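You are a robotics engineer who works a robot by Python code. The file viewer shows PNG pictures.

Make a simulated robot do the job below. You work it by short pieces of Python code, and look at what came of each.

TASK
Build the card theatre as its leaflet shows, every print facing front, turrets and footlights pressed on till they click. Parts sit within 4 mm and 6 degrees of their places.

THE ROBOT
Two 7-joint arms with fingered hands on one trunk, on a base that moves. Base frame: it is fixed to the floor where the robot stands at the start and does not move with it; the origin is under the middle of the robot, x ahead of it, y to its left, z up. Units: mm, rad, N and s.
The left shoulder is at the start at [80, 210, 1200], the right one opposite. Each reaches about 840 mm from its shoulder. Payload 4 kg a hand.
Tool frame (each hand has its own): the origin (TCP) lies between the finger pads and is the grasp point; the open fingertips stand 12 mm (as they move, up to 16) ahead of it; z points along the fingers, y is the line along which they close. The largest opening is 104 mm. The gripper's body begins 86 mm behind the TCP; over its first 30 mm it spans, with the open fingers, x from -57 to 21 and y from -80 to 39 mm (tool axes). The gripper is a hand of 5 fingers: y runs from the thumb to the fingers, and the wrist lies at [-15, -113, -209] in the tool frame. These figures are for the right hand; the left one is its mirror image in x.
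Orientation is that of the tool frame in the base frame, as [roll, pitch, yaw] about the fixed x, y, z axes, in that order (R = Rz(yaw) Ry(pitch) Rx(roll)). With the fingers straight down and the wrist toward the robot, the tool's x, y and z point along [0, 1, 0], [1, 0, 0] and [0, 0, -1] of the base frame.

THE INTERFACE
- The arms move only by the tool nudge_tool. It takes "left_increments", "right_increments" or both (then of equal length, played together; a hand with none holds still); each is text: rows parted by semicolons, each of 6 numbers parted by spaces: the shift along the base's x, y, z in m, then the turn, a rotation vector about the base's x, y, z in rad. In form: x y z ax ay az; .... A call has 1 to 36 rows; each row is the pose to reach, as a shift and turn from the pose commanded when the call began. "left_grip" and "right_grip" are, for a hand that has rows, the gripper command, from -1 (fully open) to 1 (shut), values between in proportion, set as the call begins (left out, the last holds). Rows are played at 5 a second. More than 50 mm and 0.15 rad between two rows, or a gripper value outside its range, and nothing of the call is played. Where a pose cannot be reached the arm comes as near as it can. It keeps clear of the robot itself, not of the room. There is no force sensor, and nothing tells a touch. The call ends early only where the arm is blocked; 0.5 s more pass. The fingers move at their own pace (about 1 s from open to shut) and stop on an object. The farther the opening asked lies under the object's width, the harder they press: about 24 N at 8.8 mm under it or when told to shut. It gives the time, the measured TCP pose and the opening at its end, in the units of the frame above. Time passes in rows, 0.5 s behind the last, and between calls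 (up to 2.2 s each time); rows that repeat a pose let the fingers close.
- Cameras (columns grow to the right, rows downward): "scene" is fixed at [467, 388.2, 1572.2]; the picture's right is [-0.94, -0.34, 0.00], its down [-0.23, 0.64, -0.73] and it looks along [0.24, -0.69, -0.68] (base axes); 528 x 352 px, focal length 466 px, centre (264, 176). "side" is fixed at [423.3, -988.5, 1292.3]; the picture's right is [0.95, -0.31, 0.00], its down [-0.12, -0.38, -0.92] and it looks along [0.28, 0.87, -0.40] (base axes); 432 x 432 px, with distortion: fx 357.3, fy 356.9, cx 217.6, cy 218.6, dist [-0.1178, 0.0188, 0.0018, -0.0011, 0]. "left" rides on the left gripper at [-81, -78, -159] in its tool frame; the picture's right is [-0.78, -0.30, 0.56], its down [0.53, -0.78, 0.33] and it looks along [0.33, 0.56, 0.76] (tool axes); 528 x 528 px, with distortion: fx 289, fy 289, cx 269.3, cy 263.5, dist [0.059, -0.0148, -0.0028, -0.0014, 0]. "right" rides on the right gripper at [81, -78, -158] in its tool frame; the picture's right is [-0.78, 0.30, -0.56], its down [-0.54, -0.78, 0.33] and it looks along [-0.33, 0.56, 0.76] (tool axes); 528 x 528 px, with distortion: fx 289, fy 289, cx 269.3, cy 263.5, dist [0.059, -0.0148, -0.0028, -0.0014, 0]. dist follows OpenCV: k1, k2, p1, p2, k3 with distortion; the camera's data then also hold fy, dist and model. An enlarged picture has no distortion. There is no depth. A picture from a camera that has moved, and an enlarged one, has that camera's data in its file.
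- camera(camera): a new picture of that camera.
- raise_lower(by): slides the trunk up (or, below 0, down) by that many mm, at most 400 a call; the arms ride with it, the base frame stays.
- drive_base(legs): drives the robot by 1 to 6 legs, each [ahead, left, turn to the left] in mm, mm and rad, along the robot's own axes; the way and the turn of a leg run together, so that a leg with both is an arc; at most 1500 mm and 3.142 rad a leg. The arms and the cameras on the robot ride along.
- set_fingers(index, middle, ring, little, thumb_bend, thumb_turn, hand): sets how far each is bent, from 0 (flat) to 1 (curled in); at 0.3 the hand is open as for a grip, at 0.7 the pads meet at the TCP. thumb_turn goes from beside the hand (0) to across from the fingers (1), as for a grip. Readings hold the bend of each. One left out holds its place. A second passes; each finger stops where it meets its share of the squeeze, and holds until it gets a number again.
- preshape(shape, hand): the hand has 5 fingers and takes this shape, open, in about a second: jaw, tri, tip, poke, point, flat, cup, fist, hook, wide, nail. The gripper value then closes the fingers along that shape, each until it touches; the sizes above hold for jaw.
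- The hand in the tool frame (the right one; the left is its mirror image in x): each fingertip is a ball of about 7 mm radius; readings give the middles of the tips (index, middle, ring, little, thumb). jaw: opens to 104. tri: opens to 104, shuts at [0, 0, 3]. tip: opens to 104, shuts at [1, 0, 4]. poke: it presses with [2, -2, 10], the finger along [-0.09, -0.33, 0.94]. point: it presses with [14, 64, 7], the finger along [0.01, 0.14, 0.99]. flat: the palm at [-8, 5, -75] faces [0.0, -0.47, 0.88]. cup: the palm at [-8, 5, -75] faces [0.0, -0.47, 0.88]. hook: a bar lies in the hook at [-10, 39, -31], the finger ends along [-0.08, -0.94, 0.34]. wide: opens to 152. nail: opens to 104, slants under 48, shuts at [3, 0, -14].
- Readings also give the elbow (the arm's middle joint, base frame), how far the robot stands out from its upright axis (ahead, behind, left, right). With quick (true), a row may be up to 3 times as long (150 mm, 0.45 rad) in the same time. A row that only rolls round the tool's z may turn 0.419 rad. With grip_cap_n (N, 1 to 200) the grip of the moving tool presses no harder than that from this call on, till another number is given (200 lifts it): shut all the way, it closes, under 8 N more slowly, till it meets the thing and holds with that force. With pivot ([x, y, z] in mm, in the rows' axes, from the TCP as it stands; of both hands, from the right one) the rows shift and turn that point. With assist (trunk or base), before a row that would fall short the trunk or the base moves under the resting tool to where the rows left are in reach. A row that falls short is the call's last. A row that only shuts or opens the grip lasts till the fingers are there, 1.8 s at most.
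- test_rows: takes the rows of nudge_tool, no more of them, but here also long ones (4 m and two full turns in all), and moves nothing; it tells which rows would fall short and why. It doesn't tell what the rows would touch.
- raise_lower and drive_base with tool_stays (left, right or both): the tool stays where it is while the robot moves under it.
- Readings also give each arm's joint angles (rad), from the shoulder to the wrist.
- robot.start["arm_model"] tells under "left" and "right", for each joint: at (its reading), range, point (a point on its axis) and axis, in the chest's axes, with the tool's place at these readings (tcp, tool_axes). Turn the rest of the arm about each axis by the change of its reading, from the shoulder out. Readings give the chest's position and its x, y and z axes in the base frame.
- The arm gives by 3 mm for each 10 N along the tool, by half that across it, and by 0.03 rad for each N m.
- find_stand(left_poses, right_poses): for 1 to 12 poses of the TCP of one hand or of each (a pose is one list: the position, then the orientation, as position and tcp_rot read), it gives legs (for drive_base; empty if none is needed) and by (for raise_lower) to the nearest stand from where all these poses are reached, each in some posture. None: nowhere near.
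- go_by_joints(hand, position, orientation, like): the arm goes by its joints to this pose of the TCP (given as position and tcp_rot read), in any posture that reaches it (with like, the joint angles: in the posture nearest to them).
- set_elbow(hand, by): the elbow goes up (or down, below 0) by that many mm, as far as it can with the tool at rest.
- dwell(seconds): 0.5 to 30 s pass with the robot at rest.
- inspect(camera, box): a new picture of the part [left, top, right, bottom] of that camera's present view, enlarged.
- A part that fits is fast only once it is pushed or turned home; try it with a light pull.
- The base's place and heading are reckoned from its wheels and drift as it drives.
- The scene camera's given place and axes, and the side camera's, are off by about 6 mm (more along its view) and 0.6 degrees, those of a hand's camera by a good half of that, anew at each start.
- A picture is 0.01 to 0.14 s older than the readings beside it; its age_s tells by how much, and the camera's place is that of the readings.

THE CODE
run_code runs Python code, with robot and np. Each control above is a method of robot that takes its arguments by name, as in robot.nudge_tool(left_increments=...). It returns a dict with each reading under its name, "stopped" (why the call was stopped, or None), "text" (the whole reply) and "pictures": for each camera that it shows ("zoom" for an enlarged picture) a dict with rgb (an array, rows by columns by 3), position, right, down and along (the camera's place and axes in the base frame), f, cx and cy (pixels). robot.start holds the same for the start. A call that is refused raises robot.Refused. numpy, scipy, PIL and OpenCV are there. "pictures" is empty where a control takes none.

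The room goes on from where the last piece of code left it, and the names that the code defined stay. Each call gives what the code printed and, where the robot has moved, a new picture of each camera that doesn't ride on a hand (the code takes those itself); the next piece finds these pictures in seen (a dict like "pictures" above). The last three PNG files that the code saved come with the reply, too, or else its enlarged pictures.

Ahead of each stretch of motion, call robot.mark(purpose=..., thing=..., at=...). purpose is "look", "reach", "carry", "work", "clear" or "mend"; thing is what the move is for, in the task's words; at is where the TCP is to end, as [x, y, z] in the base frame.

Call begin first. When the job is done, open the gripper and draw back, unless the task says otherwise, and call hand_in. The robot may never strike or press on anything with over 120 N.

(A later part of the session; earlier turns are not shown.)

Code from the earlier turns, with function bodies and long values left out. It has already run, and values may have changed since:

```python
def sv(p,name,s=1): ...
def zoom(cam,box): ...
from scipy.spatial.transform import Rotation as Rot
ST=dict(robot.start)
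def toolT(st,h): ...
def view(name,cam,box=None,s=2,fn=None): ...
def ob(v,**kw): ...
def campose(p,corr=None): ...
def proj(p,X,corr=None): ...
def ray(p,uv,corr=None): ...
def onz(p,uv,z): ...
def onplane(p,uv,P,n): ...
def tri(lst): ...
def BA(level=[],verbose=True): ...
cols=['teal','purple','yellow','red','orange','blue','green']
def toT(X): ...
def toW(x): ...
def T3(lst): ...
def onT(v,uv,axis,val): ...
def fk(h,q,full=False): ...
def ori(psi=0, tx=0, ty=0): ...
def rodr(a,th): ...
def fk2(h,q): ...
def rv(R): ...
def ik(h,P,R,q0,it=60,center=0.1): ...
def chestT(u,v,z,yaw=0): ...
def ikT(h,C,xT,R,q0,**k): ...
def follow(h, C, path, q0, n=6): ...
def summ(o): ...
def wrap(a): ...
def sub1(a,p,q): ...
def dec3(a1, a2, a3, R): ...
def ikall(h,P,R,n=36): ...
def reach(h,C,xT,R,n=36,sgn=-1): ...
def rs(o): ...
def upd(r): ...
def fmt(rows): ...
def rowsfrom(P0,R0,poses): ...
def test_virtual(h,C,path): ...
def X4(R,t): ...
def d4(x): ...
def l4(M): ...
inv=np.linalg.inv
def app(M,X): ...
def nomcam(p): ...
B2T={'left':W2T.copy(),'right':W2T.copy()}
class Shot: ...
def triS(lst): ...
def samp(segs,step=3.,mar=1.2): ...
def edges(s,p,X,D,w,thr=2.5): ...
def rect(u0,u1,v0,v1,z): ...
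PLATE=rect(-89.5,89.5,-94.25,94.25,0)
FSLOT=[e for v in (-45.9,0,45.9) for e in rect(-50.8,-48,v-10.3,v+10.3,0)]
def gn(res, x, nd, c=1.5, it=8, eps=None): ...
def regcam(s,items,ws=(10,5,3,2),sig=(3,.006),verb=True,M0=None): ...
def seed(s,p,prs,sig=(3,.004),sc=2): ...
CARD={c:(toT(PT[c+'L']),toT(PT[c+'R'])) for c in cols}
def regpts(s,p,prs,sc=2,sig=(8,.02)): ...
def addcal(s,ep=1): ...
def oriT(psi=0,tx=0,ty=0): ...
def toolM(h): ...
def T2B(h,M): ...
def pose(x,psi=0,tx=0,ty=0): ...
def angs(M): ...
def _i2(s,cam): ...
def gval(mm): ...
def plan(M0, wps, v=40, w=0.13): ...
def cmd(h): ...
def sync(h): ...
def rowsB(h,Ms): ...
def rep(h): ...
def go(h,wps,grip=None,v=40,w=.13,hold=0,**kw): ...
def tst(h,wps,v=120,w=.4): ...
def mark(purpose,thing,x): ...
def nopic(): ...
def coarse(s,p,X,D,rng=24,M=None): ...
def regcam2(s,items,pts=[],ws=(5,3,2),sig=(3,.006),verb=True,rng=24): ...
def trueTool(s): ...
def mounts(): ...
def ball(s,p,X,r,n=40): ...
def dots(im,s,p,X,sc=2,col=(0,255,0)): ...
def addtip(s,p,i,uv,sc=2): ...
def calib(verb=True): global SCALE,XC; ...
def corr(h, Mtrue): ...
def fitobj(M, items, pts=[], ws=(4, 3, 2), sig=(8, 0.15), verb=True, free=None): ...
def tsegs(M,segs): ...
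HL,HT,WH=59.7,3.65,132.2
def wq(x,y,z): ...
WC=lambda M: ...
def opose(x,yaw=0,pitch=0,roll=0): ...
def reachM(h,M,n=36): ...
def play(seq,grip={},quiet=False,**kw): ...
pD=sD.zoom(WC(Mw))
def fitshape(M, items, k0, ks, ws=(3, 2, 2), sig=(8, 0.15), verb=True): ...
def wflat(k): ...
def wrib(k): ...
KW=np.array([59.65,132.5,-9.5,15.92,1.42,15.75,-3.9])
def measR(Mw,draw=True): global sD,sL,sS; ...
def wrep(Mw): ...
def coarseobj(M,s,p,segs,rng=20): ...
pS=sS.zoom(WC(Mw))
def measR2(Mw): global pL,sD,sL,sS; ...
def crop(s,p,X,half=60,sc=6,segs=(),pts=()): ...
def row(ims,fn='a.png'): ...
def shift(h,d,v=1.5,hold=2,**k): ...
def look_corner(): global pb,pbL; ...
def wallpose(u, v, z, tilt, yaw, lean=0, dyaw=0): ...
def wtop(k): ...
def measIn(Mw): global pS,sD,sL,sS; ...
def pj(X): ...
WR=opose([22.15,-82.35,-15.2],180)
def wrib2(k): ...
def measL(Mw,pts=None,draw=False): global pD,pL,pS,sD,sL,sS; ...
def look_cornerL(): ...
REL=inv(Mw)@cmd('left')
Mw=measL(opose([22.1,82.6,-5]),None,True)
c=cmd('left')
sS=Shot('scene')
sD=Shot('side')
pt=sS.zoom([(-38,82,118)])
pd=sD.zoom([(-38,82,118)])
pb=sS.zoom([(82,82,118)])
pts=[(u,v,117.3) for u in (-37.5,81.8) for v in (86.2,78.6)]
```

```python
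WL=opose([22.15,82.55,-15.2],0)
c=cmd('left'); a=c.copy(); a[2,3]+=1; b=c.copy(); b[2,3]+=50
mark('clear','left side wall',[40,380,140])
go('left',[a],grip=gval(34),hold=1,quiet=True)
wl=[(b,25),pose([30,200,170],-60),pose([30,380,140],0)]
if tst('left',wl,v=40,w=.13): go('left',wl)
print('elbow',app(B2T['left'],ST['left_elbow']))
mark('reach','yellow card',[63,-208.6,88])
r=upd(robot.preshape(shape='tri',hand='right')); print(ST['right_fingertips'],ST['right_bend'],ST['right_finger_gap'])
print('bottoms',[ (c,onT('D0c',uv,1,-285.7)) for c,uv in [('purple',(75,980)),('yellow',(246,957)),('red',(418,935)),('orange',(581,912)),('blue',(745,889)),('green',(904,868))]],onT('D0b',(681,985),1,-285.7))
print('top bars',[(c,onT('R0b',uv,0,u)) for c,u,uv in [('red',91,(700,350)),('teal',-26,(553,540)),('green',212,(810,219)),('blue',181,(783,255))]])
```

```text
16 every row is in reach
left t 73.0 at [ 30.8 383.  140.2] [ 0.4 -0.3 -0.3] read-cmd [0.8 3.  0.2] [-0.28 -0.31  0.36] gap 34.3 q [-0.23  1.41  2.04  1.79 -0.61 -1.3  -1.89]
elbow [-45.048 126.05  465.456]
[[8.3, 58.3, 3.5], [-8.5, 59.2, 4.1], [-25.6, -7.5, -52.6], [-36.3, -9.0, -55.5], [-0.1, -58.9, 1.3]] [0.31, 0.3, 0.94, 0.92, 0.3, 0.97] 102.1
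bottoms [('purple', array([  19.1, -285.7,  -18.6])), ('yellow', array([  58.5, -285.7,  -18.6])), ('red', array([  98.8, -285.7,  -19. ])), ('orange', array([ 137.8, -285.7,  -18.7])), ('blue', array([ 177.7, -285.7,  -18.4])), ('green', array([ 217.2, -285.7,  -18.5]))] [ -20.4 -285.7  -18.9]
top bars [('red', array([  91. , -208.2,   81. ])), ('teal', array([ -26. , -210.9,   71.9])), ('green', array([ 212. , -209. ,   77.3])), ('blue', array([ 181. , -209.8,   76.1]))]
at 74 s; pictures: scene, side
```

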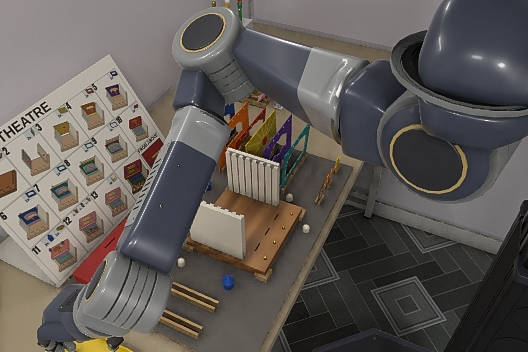

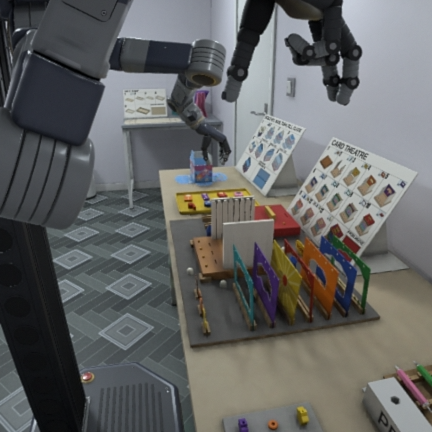

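```python
mark('clear','left elbow away from the theatre',[30,380,140])
r=upd(robot.set_elbow(hand='left',by=-260)); print([l for l in r['text'].split('\n') if l.split(':')[0] not in robot.start]); print('elbow',app(B2T['left'],ST['left_elbow'])); rep('left')
TOPZ=92.8; CV=-208.7
CU={c:(CARD[c][0][0]+CARD[c][1][0])/2 for c in cols}; CB=dict(teal=-20.5,purple=19.1,yellow=58.5,red=98.4,orange=137.8,blue=177.6,green=217.2)
GU=[22.15+(3-i)*15.92 for i in range(7)]; print(CU,GU)
sync('right')
wp=[pose([CU['yellow']-8,CV-10,175]),(pose([CU['yellow']-1,CV,118]),22)]
mark('reach','yellow card',[64,CV,88])
if tst('right',wp+[pose([64,CV,88]),pose([64,CV,240]),pose([GU[0],0,240]),pose([GU[0],0,120])],v=60,w=.2):
    go('right',wp,grip=gval(13),hold=1); print(ST['right_fingertips'])
    sR=Shot('right'); sv(sR.full,'a.png',2)
```

```text
[]
elbow [-250.853  192.84   207.505]
left t 76.5 at [ 30.9 382.8 140.1] [ 0.2 -0.3 -0.3] read-cmd [0.9 2.8 0.1] [-0.28 -0.25  0.18] gap 34.3 q [-0.06  0.31  0.86  1.79  0.23 -1.54 -0.78]
{'teal': np.float64(-26.389586896856542), 'purple': np.float64(22.585027280547852), 'yellow': np.float64(64.97401256167475), 'red': np.float64(91.3986173633406), 'orange': np.float64(142.0298611045069), 'blue': np.float64(181.61491558233703), 'green': np.float64(211.89718943628102)} [69.91, 53.989999999999995, 38.07, 22.15, 6.229999999999999, -9.690000000000001, -25.61]
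19 every row is in reach
right t 80.3 at [  64.2 -207.9  117.3] [0.2 0.  0.1] read-cmd [ 0.3  0.8 -0.7] [0.07 0.05 0.18] gap 13.1 q [ 1.3   0.5  -1.58  1.86  0.26 -1.23  0.43]
[[9.4, 14.2, 4.5], [-7.5, 13.3, 4.0], [-25.2, -6.6, -55.0], [-37.4, -7.9, -62.2], [0.1, -14.6, 3.1]]
at 80 s; pictures: scene, side, a.png
```

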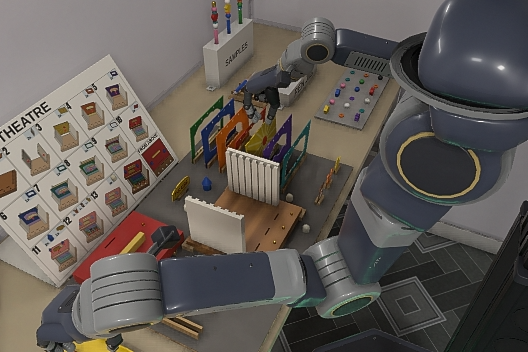

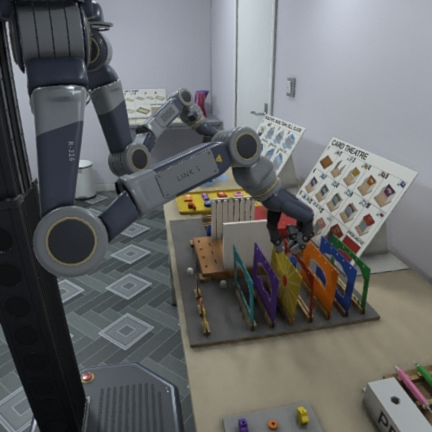

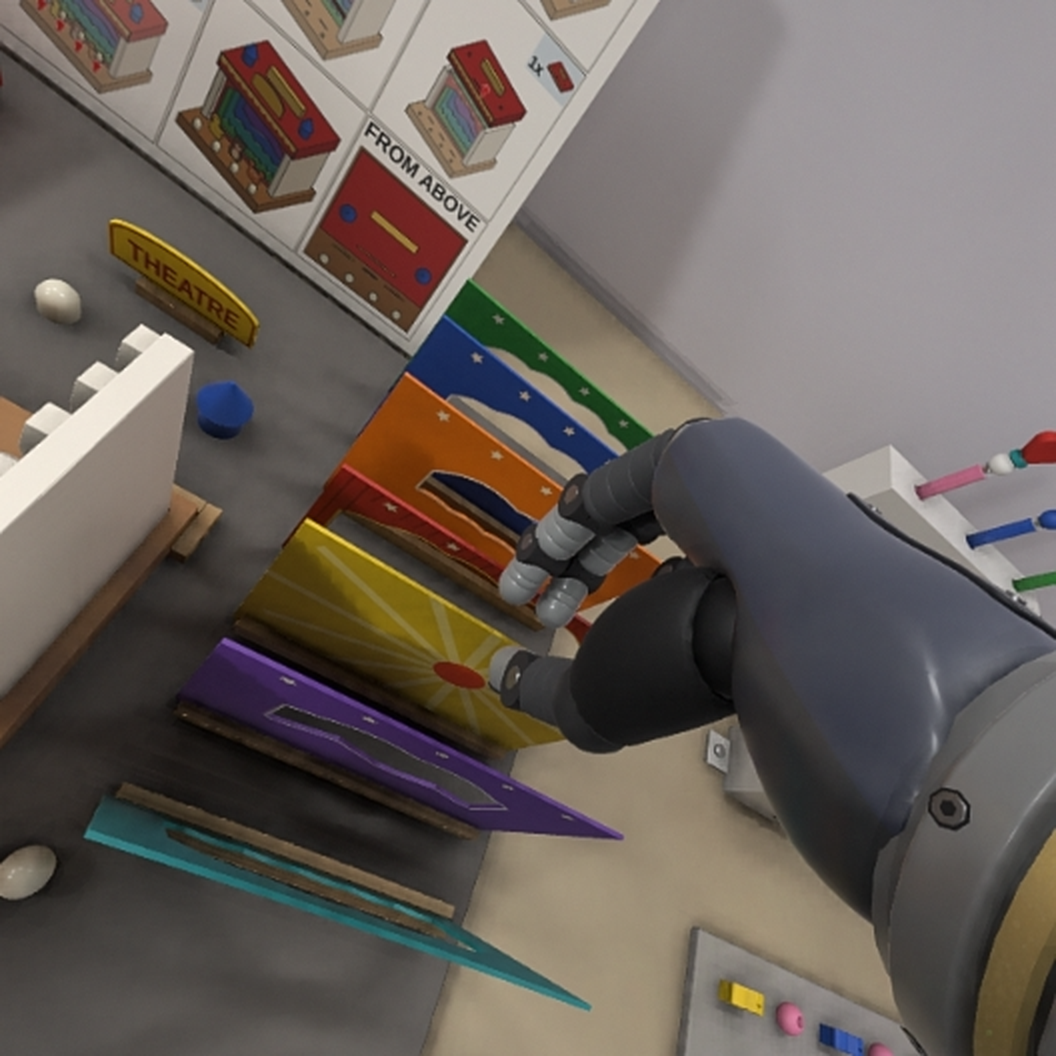

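```python
pa=sR.zoom([CARD[c][0] for c in ('purple','yellow','green')]+[(82,-86,117)],m=8)
pts=[CARD[c][e] for c in cols for e in (0,1)]+[(81.8,-86,117.3),(141.6,-74.8,16)]
pb=sR.zoom([CARD['teal'][0],CARD['teal'][1],CARD['purple'][1]],m=6)
Mt=toolM('right'); tips=app(Mt,np.array(ST['right_fingertips'])[[0,1,4]]/SCALE); pc=sR.zoom(tips,m=20)
sR.draw(pa,[],'a.png',2,pts=pts); sR.draw(pb,[],'b.png',2,pts=pts); sv(pc,'c.png',1.5)
```

```text
at 80 s; pictures: a.png, b.png, c.png
```

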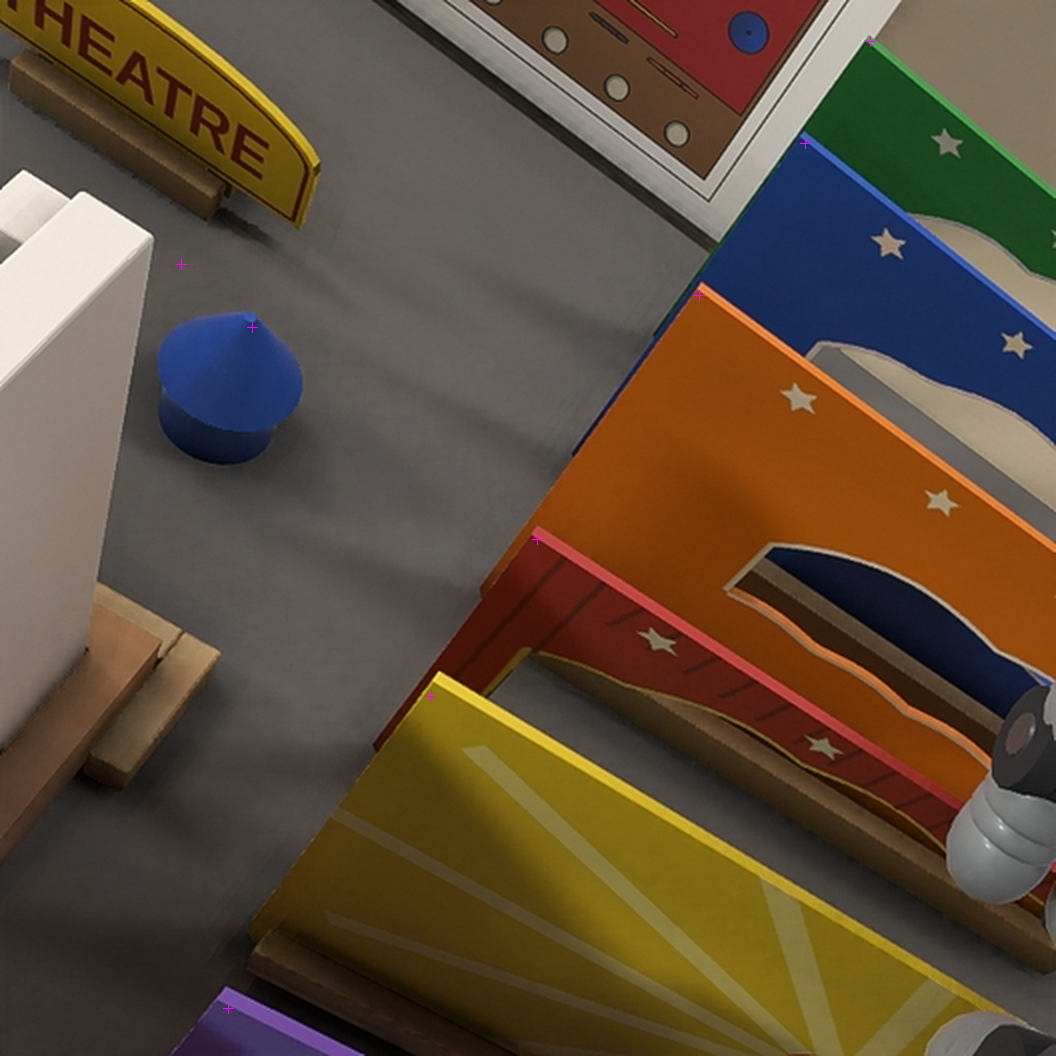

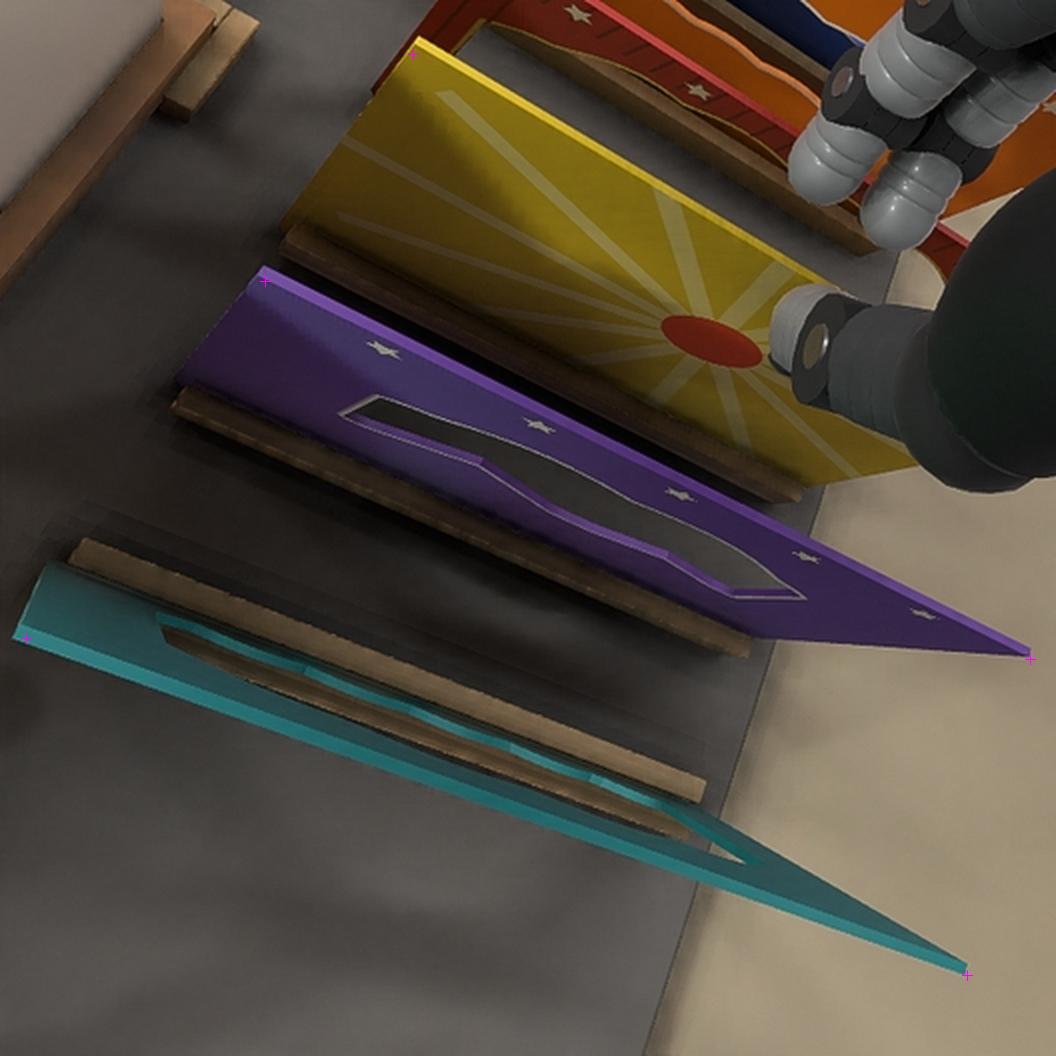

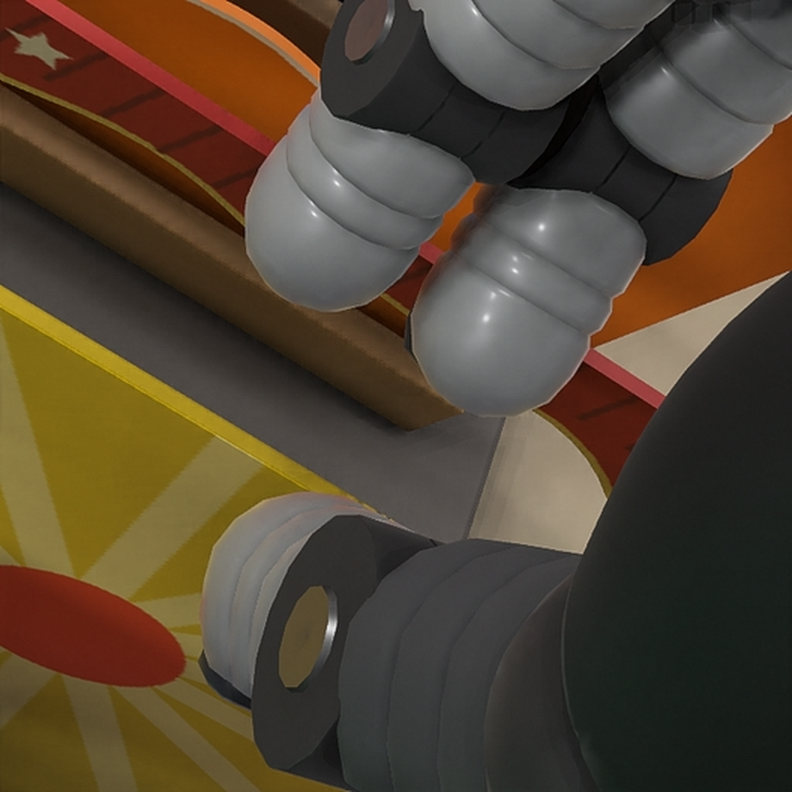

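```python
M0=sR.M.copy()
prs=[(pa,CARD['green'][0],(869,38)),(pa,CARD['blue'][0],(804,133)),(pa,CARD['orange'][0],(700,286)),(pa,CARD['red'][0],(534,530)),(pa,CARD['yellow'][0],(435,676)),(pa,CARD['purple'][0],(222,993)),(pa,(141.6,-74.8,16),(250,317)),(pa,(89.5,-94.25,0),(162,641)),(pb,CARD['teal'][0],(16,630)),(pb,CARD['teal'][1],(966,970)),(pb,CARD['purple'][1],(1029,652))]
def regpts2(s,prs,sig=(8,.02)):
    M0=s.M.copy(); f=lambda x:np.concatenate([(s.pr(p,np.array(X,float),M0@d4(x))-np.array(uv)/2)/1. for p,X,uv in prs]+[x[:3]/sig[0],x[3:]/sig[1]])
    x,H=gn(f,np.zeros(6),0); s.M=M0@d4(x); s.H=H; print('pts res',f(x)[:-6].round(1),'shift',s.M[:3,3]-M0[:3,3],np.degrees(x[3:]))
regpts2(sR,prs); addcal(sR); addtip(sR,pc,0,(328,228),1.5); addtip(sR,pc,1,(497,331),1.5); calib()
Mt=trueTool(sR); print('true',Mt[:3,3],angs(Mt),'cmd',cmd('right')[:3,3])
def wribT(k): return [((g*k[3]+e,k[2],40),(g*k[3]+e,k[2],115)) for g in range(-3,4) for e in (-k[4],k[4])]+[((x*k[0],k[2],40),(x*k[0],k[2],126)) for x in (-1,1)]+[((-k[0],HT,k[1]),(k[0],HT,k[1]))]
def measWall(M,ribcam,flatcam,extra=[]):
    s1=Shot(ribcam); s2=Shot(flatcam); p1=s1.zoom(WC(M)); p2=s2.zoom(WC(M))
    # only the lean about the slot's edge is free
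    Mp=M@opose([0,0,15])
    sh=lambda sg:[(np.array(a)-[0,0,15],np.array(b)-[0,0,15]) for a,b in sg]
    Mp=fitobj(Mp,[(s1,p1,sh(wribT(KW))),(s2,p2,sh(wtop(KW)))],ws=(5,3,2),sig=[.3,.3,.3,.05,.005,.003]); M=Mp@opose([0,0,-15])
    print('  top centre v',app(M,(0,-.125,KW[1])).round(2)); return M,s1.draw(p1,tsegs(M,wribT(KW)),None,1.6),s2.draw(p2,tsegs(M,wtop(KW)),None,1.6)
WR,i1,i2=measWall(WR,'scene','side'); WL,i3,i4=measWall(WL,'side','scene'); row([i1,i2],'a.png'); row([i3,i4],'b.png')
print('right wall back outer corner by hand cam',sR.on(pa,(153,237),2,117.3))
```

```text
pts res [ 0.4 -1.4  0.4  1.1 -0.6 -0.6  0.7 -1.8 -2.8  3.1  0.8 -0.4 -0.3  0.9 -1.  -0.9  1.7 -1.8  0.3  0.9  0.3  1.3] shift [-2.057 -1.123 -1.622] [ 0.334  0.2   -0.073]
D0 [-3.7 -1.6  5. ] -0.08 drift [-5.   5.9 -0.4] 0.08 scale 1.0073 ('left', array([ 0.8, -1.3,  8.2]), array([-0.11,  0.36, -0.36])) ('right', array([-0.7,  1. , -3. ]), array([0.11, 0.24, 0.  ]))
chi [3.2 2.3 2.8 1.6 2.8 2.4 1.1 3.1 6.2]
true [  61.964 -209.114  118.215] [ 0.392 -0.251 -0.108] cmd [  63.555 -209.213  117.987]
fit ['scene 535/535', 'side 65/97'] [] pos [ 22.42 -82.67  -0.07] zyx [-179.95    0.06    1.49]
  top centre v [ 22.31 -79.48 117.39]
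fit ['side 430/443', 'scene 130/131'] [] pos [22.18 82.33 -0.24] zyx [ 0.15  0.02 -0.13]
  top centre v [ 22.22  82.48 117.26]
right wall back outer corner by hand cam [ 80.823 -83.691 117.3  ]
at 80 s; pictures: a.png, b.png
```

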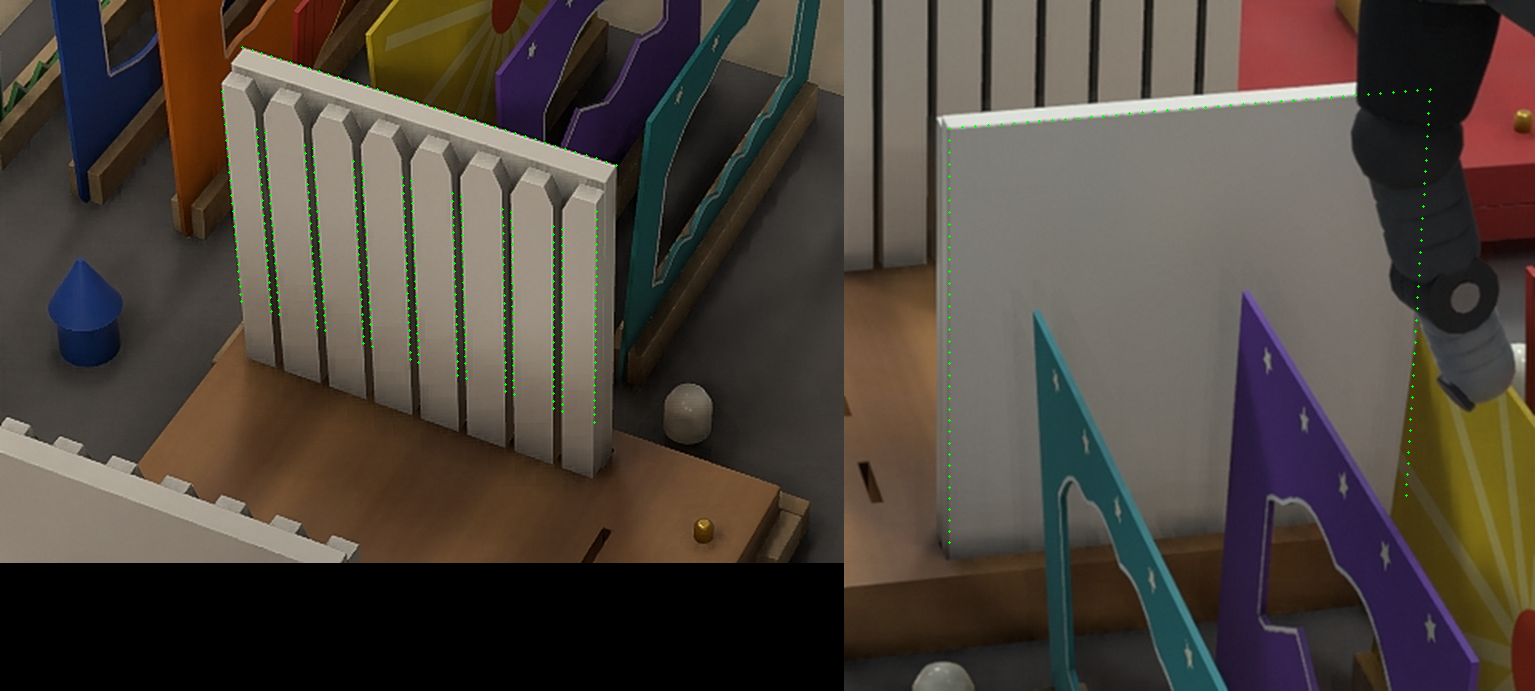

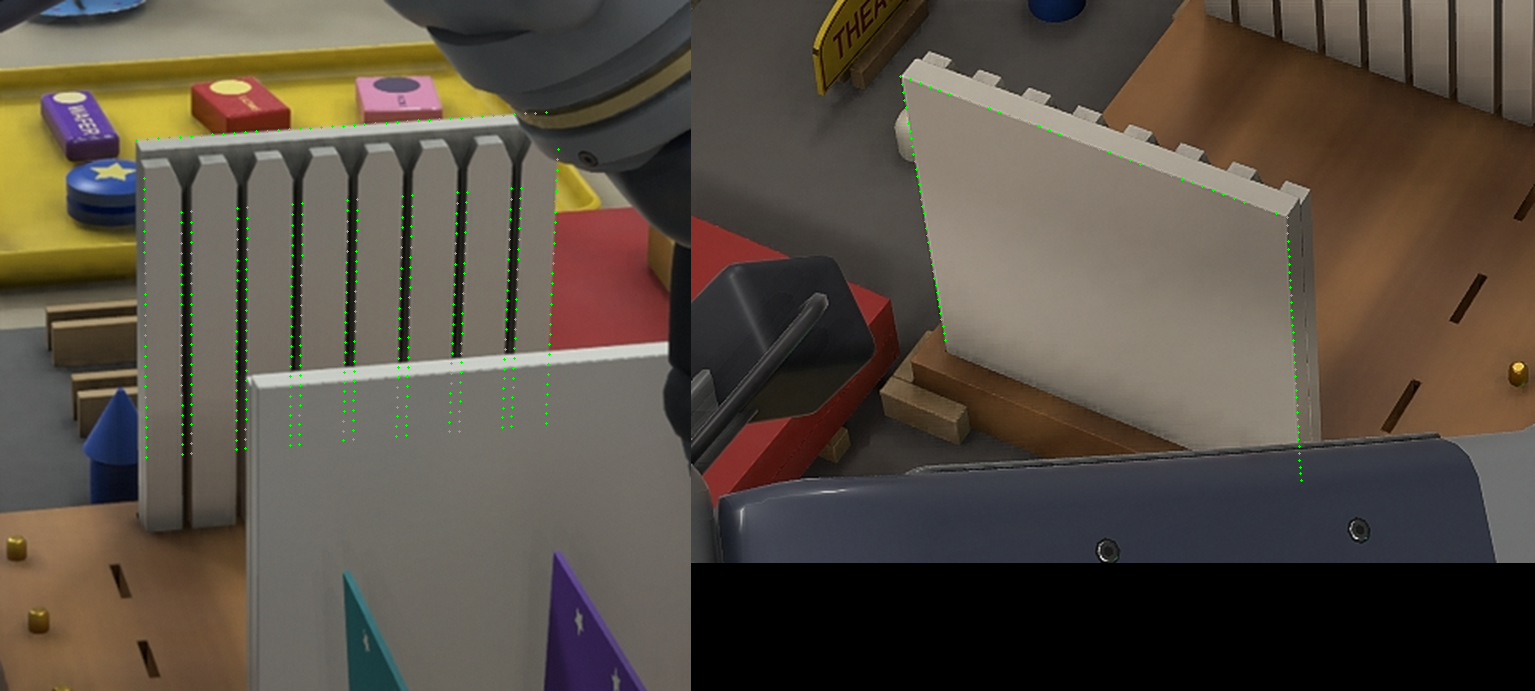

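```python
CW,CH,CTK=77.0,113.6,1.0   # card: half width, height, half thickness; frame: origin at the middle of the lower edge, axes as T
def cardpose(u,v,z,tilt=0,lean=0,yaw=0):
    # (u,v,z): the lower right corner; tilt raises the left corner
    R=Rot.from_euler('ZYX',[yaw,lean,tilt],degrees=True).as_matrix(); return X4(R,np.array([u,v,z])-R@[0,-CW,0])
def pickcard(c,i,f,depth=8.0,hov=124):
    global REL
    zt=TOPZ-depth+4; u0=CU[c]-(CU[c]-CB[c])*.2
    G=f(pose([u0,CV,zt]))
    go('right',[(G,12)],quiet=True)
    go('right',[G],grip=1.0,grip_cap_n=10); print(ST['right_fingertips'])
    REL=inv(opose([u0,CV,TOPZ-CH]))@G
    mark('carry',c+' card into its grooves',(opose([GU[i],0,0])@REL)[:3,3])
    ub=CB[c]
    wp=[(opose([(ub+u0)/2,CV,-12])@REL,8),(opose([(ub+u0)/2,CV,20])@REL,25),opose([ub*.8+GU[i]*.2,CV+5,95])@REL,opose([ub*.6+GU[i]*.4,CV+28,134])@REL,opose([GU[i],-35,140],0,0,2)@REL,(cardpose(GU[i],-73.5,hov,3.5)@REL,20)]
    go('right',wp,hold=2); print(ST['right_fingertips'])
f=corr('right',Mt)
pickcard('yellow',0,f)
sR=Shot('right'); sv(sR.full,'a.png',2)
```

```text
right t 82.5 at [  64.7 -209.5   89.3] [-0.3  0.   0.1] read-cmd [-0.5 -0.7  0.8] [-0.04 -0.21  0.17] gap 0.1 q [ 1.35  0.46 -1.64  1.79  0.21 -1.14  0.42]
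[[8.7, 6.7, 4.8], [-9.2, 7.3, 2.6], [-25.4, -6.9, -55.5], [-36.1, -8.0, -63.4], [0.2, -5.6, 3.0]]
right t 85.5 at [ 71.5  -5.1 238. ] [-0.5  0.3  3.6] read-cmd [-0.  -1.7  0.1] [-0.05  0.05 -0.05] gap 0.0 q [ 0.27  0.88 -1.16  1.82  0.33 -1.72  1.08]
[[9.2, 5.9, 4.3], [-8.8, 6.1, 2.2], [-25.1, -3.7, -66.3], [-37.4, -6.0, -70.4], [0.3, -6.0, 2.0]]
at 85 s; pictures: scene, side, a.png
```

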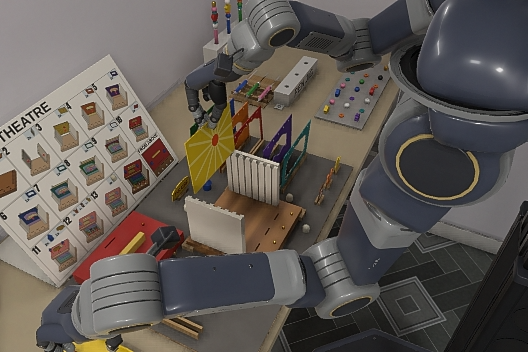

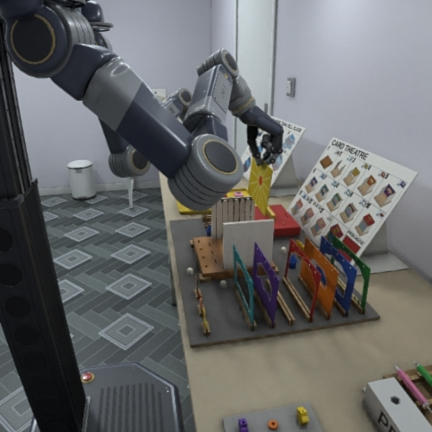

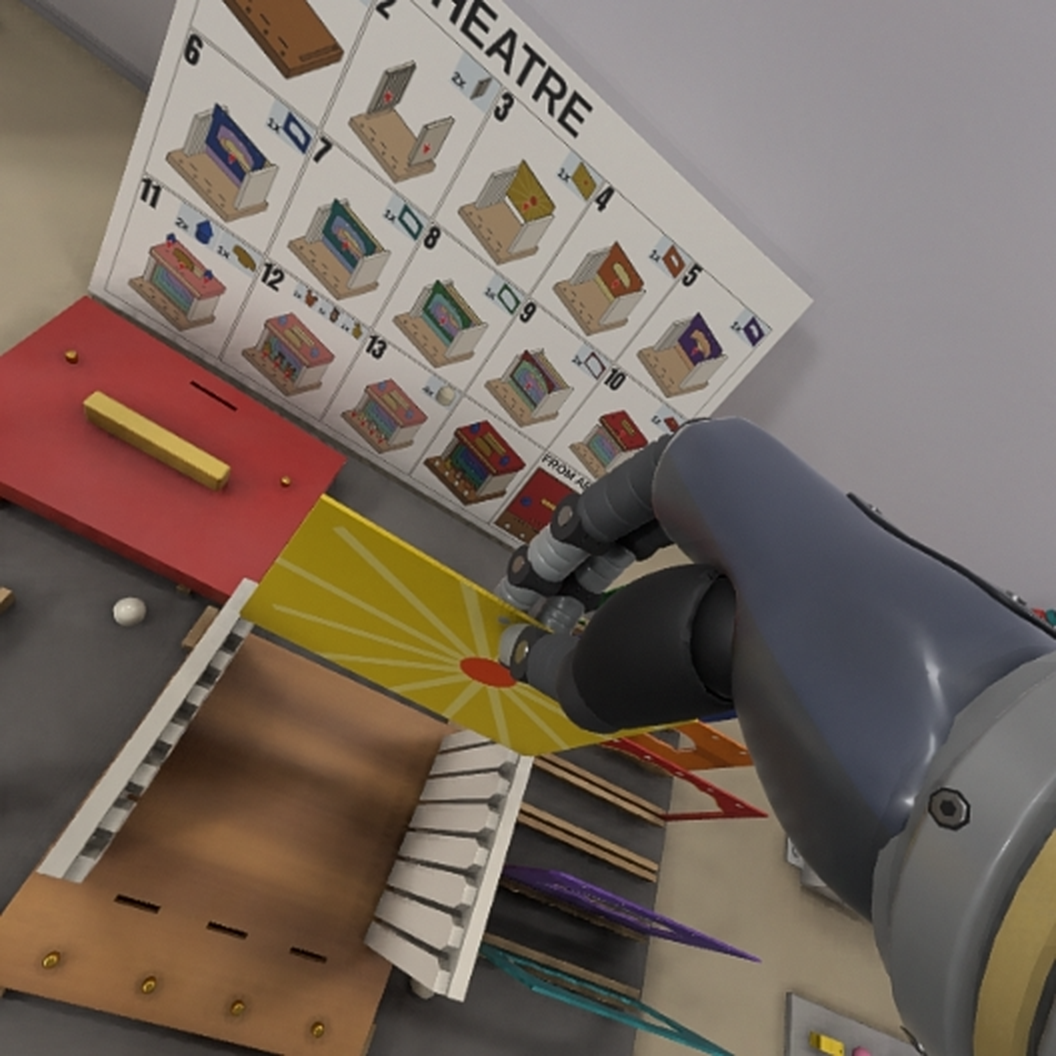

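```python
def csegs(face=-1):
    x=face*CTK; P=[(x,-CW,0),(x,CW,0),(x,CW,CH),(x,-CW,CH)]; return [(P[i],P[(i+1)%4]) for i in range(4)]
CC=lambda M:app(M,[(0,a*CW,b*CH) for a in (-1,1) for b in (0,1)])
def wtop2(): k=KW; return [((-k[0],HT,k[1]),(k[0],HT,k[1])),((-k[0],k[6],k[1]),(k[0],k[6],k[1]))]
SEGC=[PLATE[3],((-89.5,94.25,0),(-50,94.25,0)),((-89.5,-94.25,0),(-50,-94.25,0))]+FSLOT
def leanfit(M,s,p):
    Mp=M@opose([0,0,15]); sh=lambda sg:[(np.array(a)-[0,0,15],np.array(b)-[0,0,15]) for a,b in sg]
    Mp=fitobj(Mp,[(s,p,sh(wtop2()))],ws=(8,4,2),sig=[.01,.01,.01,.05,.001,.001],verb=False); return Mp@opose([0,0,-15])
def cardsegs_vis(s,Mc):
    # silhouette edges as this camera sees them: for each edge take the face that lies outermost
    o=app(inv(Mc),s.M[:3,3]); fr=-CTK if o[0]<0 else CTK; out=[]
    out.append(((fr,-CW,0),(fr,CW,0)))
    x=-fr if o[1]>CW else fr; out.append(((x,CW,0),(x,CW,CH)))
    x=-fr if o[2]>CH else fr; out.append(((x,CW,CH),(x,-CW,CH)))
    x=-fr if o[1]<-CW else fr; out.append(((x,-CW,CH),(x,-CW,0)))
    return out
def measC(Mc,draw=True,pts=None,ws=(14,9,5,3)):
    global sR,sS,sD,WL,WR,pR,pS,pD
    sR=Shot('right'); p=sR.zoom([(-89.5,94,0),(-89.5,-94,0),(82,86,117),(82,-86,117),(-38,86,117),(-38,-86,117)],m=3)
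    regcam2(sR,[(p,SEGC+tsegs(WL,wtop2()[:0])+[((89.5,60,0),(89.5,-50,0))][:1 if NCARD==0 else 0])],sig=(1.2,.002),rng=8,verb=False)
    WL=leanfit(WL,sR,p); WR=leanfit(WR,sR,p); il=app(WL,(0,KW[6],KW[1]))[1]; ir=app(WR,(0,KW[6],KW[1]))[1]
    if pts: Mc=fitobj(Mc,[],pts=[(sR,sR.full,X,uv) for X,uv in pts])
    sS=Shot('scene'); sD=Shot('side'); pR=sR.zoom(CC(Mc)[[0,2,3]],m=14); pS=sS.zoom(CC(Mc),m=8); pD=sD.zoom(CC(Mc),m=8)
    it=lambda:[(sR,pR,cardsegs_vis(sR,Mc)),(sS,pS,cardsegs_vis(sS,Mc)),(sD,pD,cardsegs_vis(sD,Mc))]
    Mc=fitobj(Mc,it(),ws=ws,verb=False); Mc=fitobj(Mc,it(),ws=(3,2,2))
    print('  walls inner top v',il.round(2),ir.round(2),' card lower corners R',app(Mc,(0,-CW,0)).round(2),'L',app(Mc,(0,CW,0)).round(2))
    if draw: row([s.draw(p,tsegs(Mc,sg)+(tsegs(WL,wtop2())+tsegs(WR,wtop2())),None,sc) for (s,p,sg),sc in zip(it(),(1.2,1.3,1.2))])
    return Mc,il,ir
NCARD=0
Mc,il,ir=measC(cmd('right')@inv(REL))
```

```text
fit ['right 87/149', 'scene 159/192', 'side 133/186'] [] pos [ 62.41   2.29 127.72] zyx [0.09 4.42 2.71]
  walls inner top v 78.43 -75.58  card lower corners R [ 62.25 -74.63 124.09] L [ 62.56  79.2  131.35]
at 85 s; pictures: a.png
```

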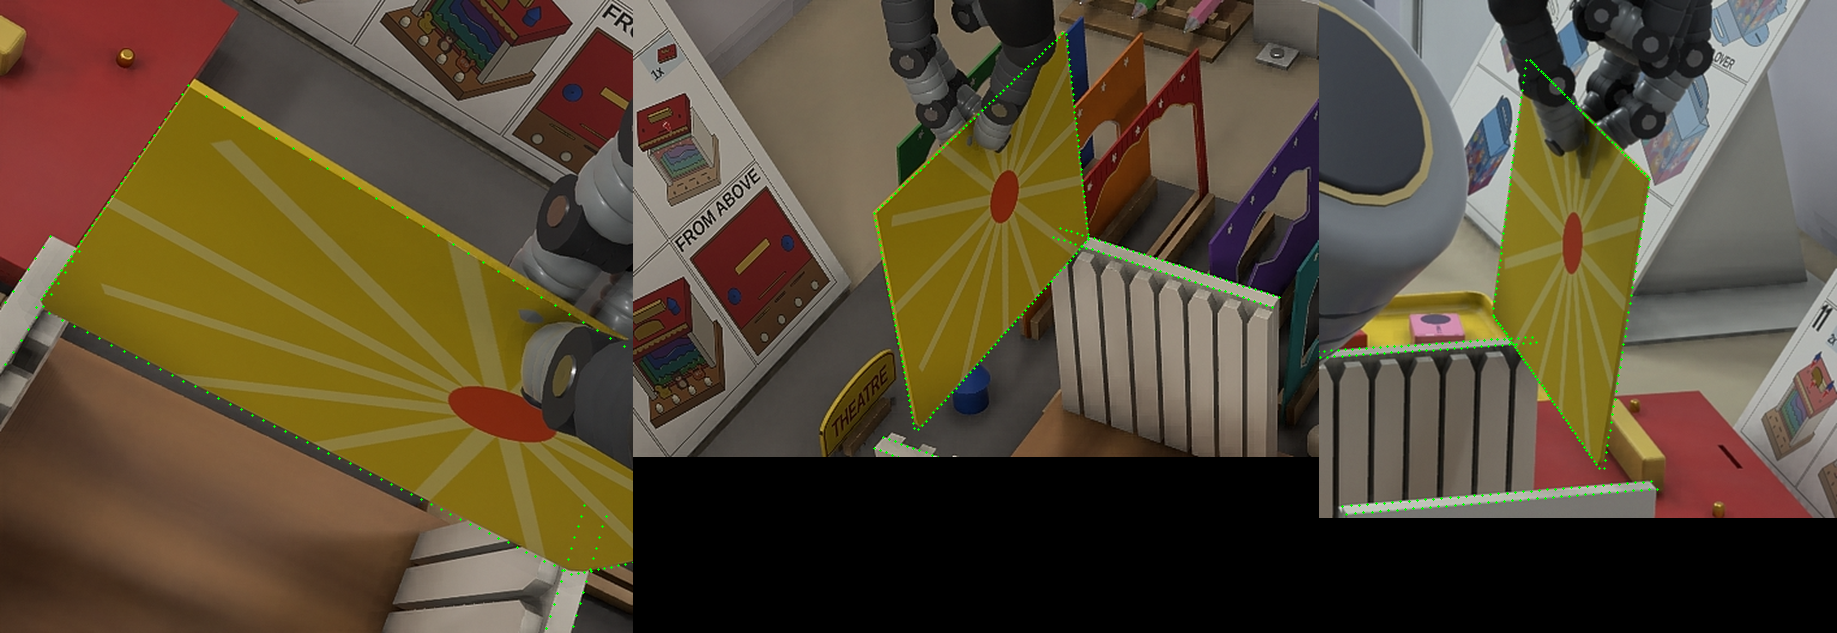

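```python
def cvis(s):
    def fn(k):
        global CW,CH,CTK
        o=(CW,CH,CTK); CW,CH,CTK=k; r=cardsegs_vis(s,Mc); CW,CH,CTK=o; return r
    return fn
Mc,kc=fitshape(Mc,[(sR,pR,cvis(sR)),(sS,pS,cvis(sS)),(sD,pD,cvis(sD))],[CW,CH,CTK],np.array([1,2,.3]),ws=(4,3,2))
CW,CH,CTK=kc
print(app(Mc,(0,-CW,0)).round(2),app(Mc,(0,CW,0)).round(2))
REL=inv(Mc)@cmd('right')
mark('work','yellow card into its grooves',(opose([GU[0],0,0])@REL)[:3,3])
go('right',[(cardpose(GU[0],ir+2.2,121,4)@REL,4),(cardpose(GU[0],ir+2.2,111,4)@REL,4)],w=.04,hold=1)
Mc,il,ir=measC(cmd('right')@inv(REL))
```

```text
fit ['right 145/149', 'scene 133/194', 'side 130/190'] pos [ 62.62   1.92 126.69] zyx [0.2  4.04 2.76] k [ 77.48 116.3    0.54]
[ 62.63 -75.47 122.96] [ 62.61  79.31 130.41]
right t 86.9 at [ 70.4  -3.1 227.4] [-0.6 -3.7  5.1] read-cmd [-0.5  0.8 -0.4] [0.17 0.07 0.07] gap 0.0 q [ 0.32  0.82 -1.23  1.86  0.22 -1.65  1.1 ]
fit ['right 140/150', 'scene 141/194', 'side 111/190'] [] pos [ 70.12   6.13 116.64] zyx [0.83 0.25 4.79]
  walls inner top v 78.21 -75.28  card lower corners R [ 71.21 -71.07 110.17] L [ 69.03  83.33 123.11]
at 87 s; pictures: scene, side, a.png
```

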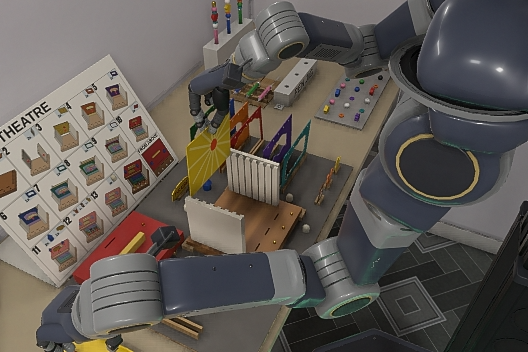

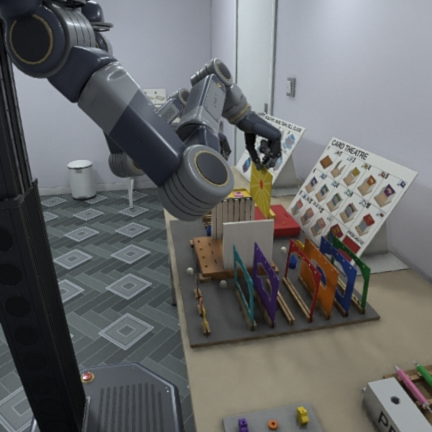

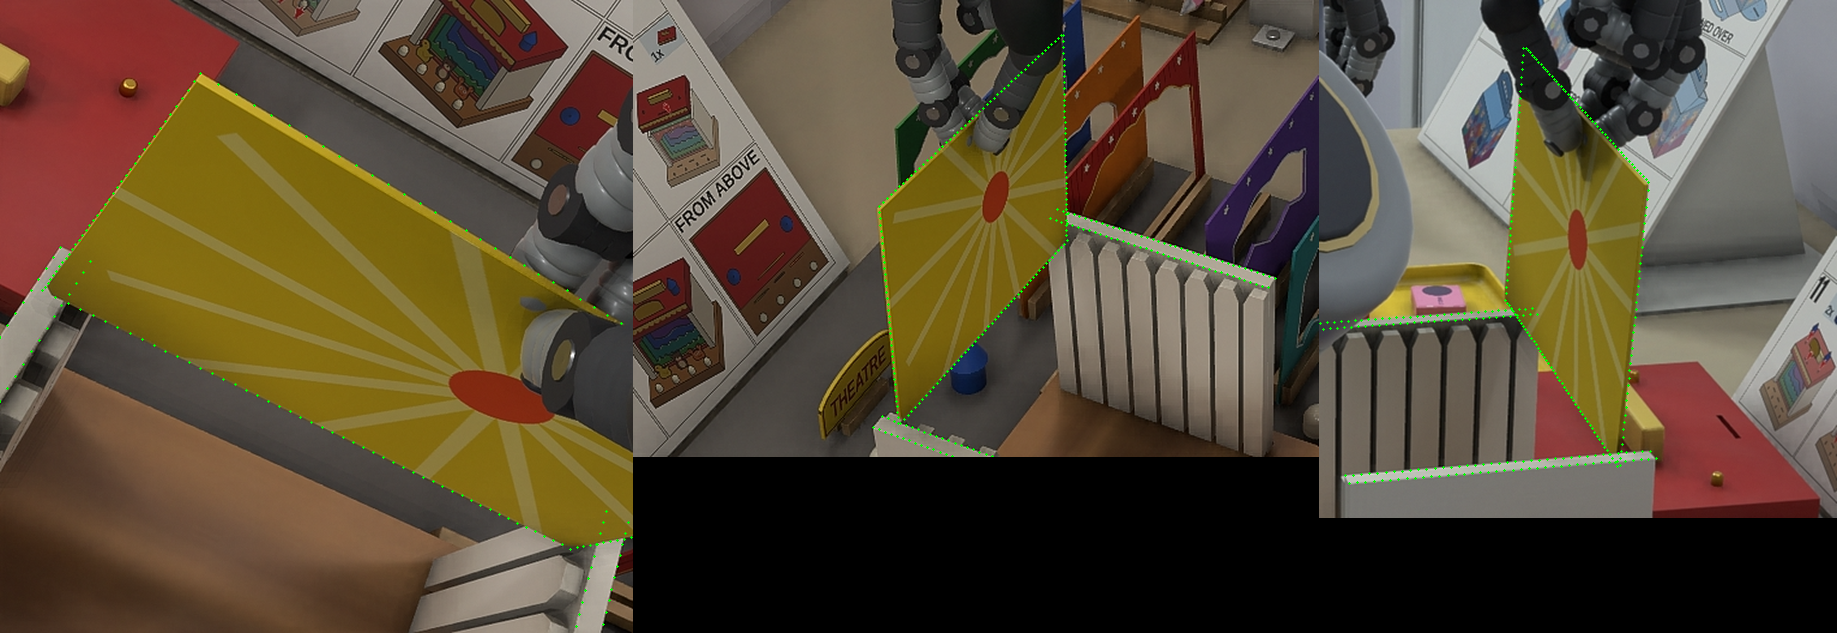

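```python
CW,CH,CTK=77.0,113.8,1.0
it=lambda:[(sS,pS,cardsegs_vis(sS,Mc)),(sD,pD,cardsegs_vis(sD,Mc))]
Mc2,kc=fitshape(Mc,[(sS,pS,cvis(sS)),(sD,pD,cvis(sD))],[CW,CH,CTK],np.array([1,2,.1]),ws=(4,3,2)); print(app(Mc2,(0,-CW,0)).round(2),app(Mc2,(0,CW,0)).round(2))
Mc=fitobj(Mc,it(),ws=(4,3,2)); print(app(Mc,(0,-CW,0)).round(2),app(Mc,(0,CW,0)).round(2))
REL=inv(Mc)@cmd('right')
go('right',[(cardpose(GU[0],-77.3,109,4.5)@REL,2.5),(cardpose(GU[0],-77.3,106,1.5)@REL,2.5),(cardpose(GU[0],-77.0,98,0)@REL,3)],w=.025,hold=1)
Mc,il,ir=measC(cmd('right')@inv(REL))
```

```text
fit ['scene 180/188', 'side 171/183'] pos [ 69.73   6.64 117.9 ] zyx [0.8  0.56 4.61] k [ 77.08 111.96   0.99]
[ 70.75 -70.11 111.71] [ 68.71  83.38 124.09]
fit ['scene 174/191', 'side 177/190'] [] pos [ 69.74   6.77 117.89] zyx [0.8  0.56 4.72]
[ 70.75 -69.96 111.56] [ 68.74  83.5  124.22]
right t 89.6 at [ 68.9  -0.8 208.9] [-0.9 -4.5  0.1] read-cmd [-1.   0.7  0.5] [-0.05 -0.13  0.24] gap 0.0 q [ 0.27  0.82 -1.29  1.81  0.15 -1.67  1.13]
fit ['right 97/147', 'scene 169/181', 'side 136/171'] [] pos [70.02  1.31 98.2 ] zyx [-0.61 -0.21  0.79]
  walls inner top v 78.3 -77.16  card lower corners R [ 69.2  -75.68  97.14] L [70.83 78.3  99.27]
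at 90 s; pictures: scene, side, a.png
```

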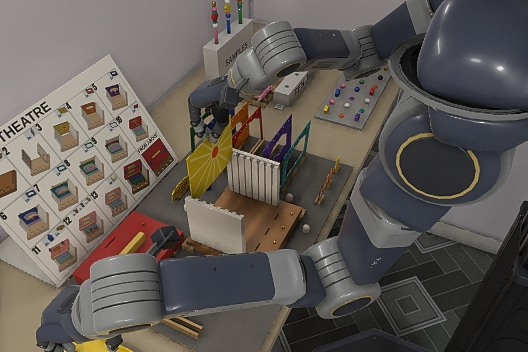

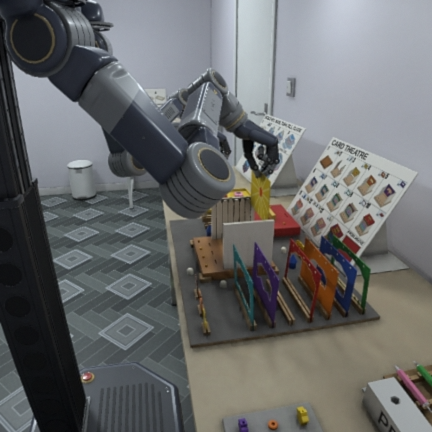

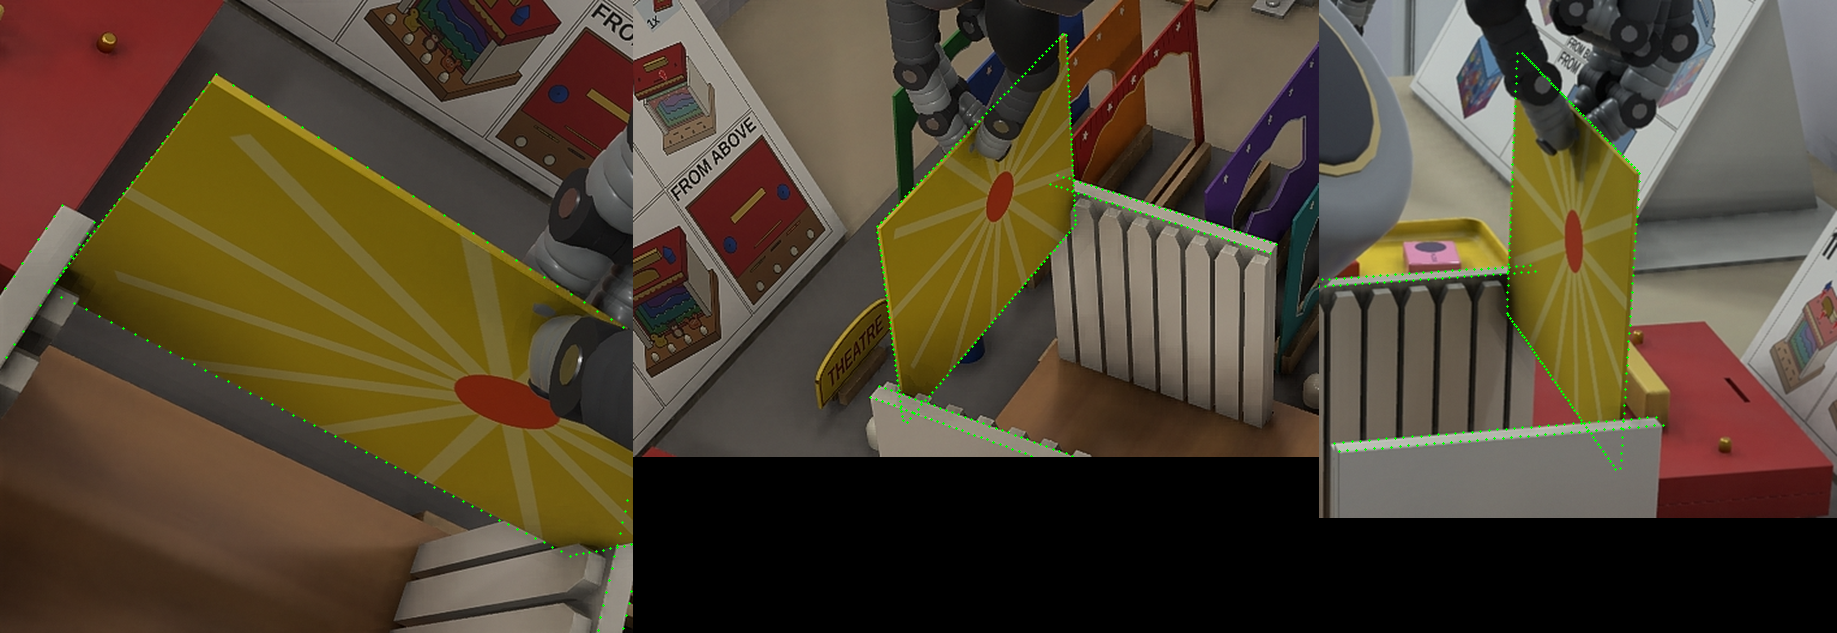

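```python
CH=112.0; CW=77.05
REL=inv(Mc)@cmd('right')
go('right',[(opose([GU[0],0.4,88])@REL,6),(opose([GU[0],0.3,12])@REL,14),(opose([GU[0],0.3,1.0])@REL,6)])
Mt=toolM('right')
sS=Shot('scene'); sD=Shot('side'); Mc=cmd('right')@inv(REL); pS=sS.zoom(CC(Mc),m=8); pD=sD.zoom(CC(Mc),m=8)
row([sS.draw(pS,tsegs(Mc,csegs()),None,1.5),sD.draw(pD,tsegs(Mc,csegs()),None,1.3)])
```

```text
right t 91.9 at [ 70.7   0.1 112.2] [-0.4 -4.1 -0.7] read-cmd [0.5 1.2 1. ] [-0.11  0.07  0.03] gap 0.0 q [ 0.36  0.66 -1.47  1.64 -0.01 -1.42  1.19]
at 92 s; pictures: scene, side, a.png
```

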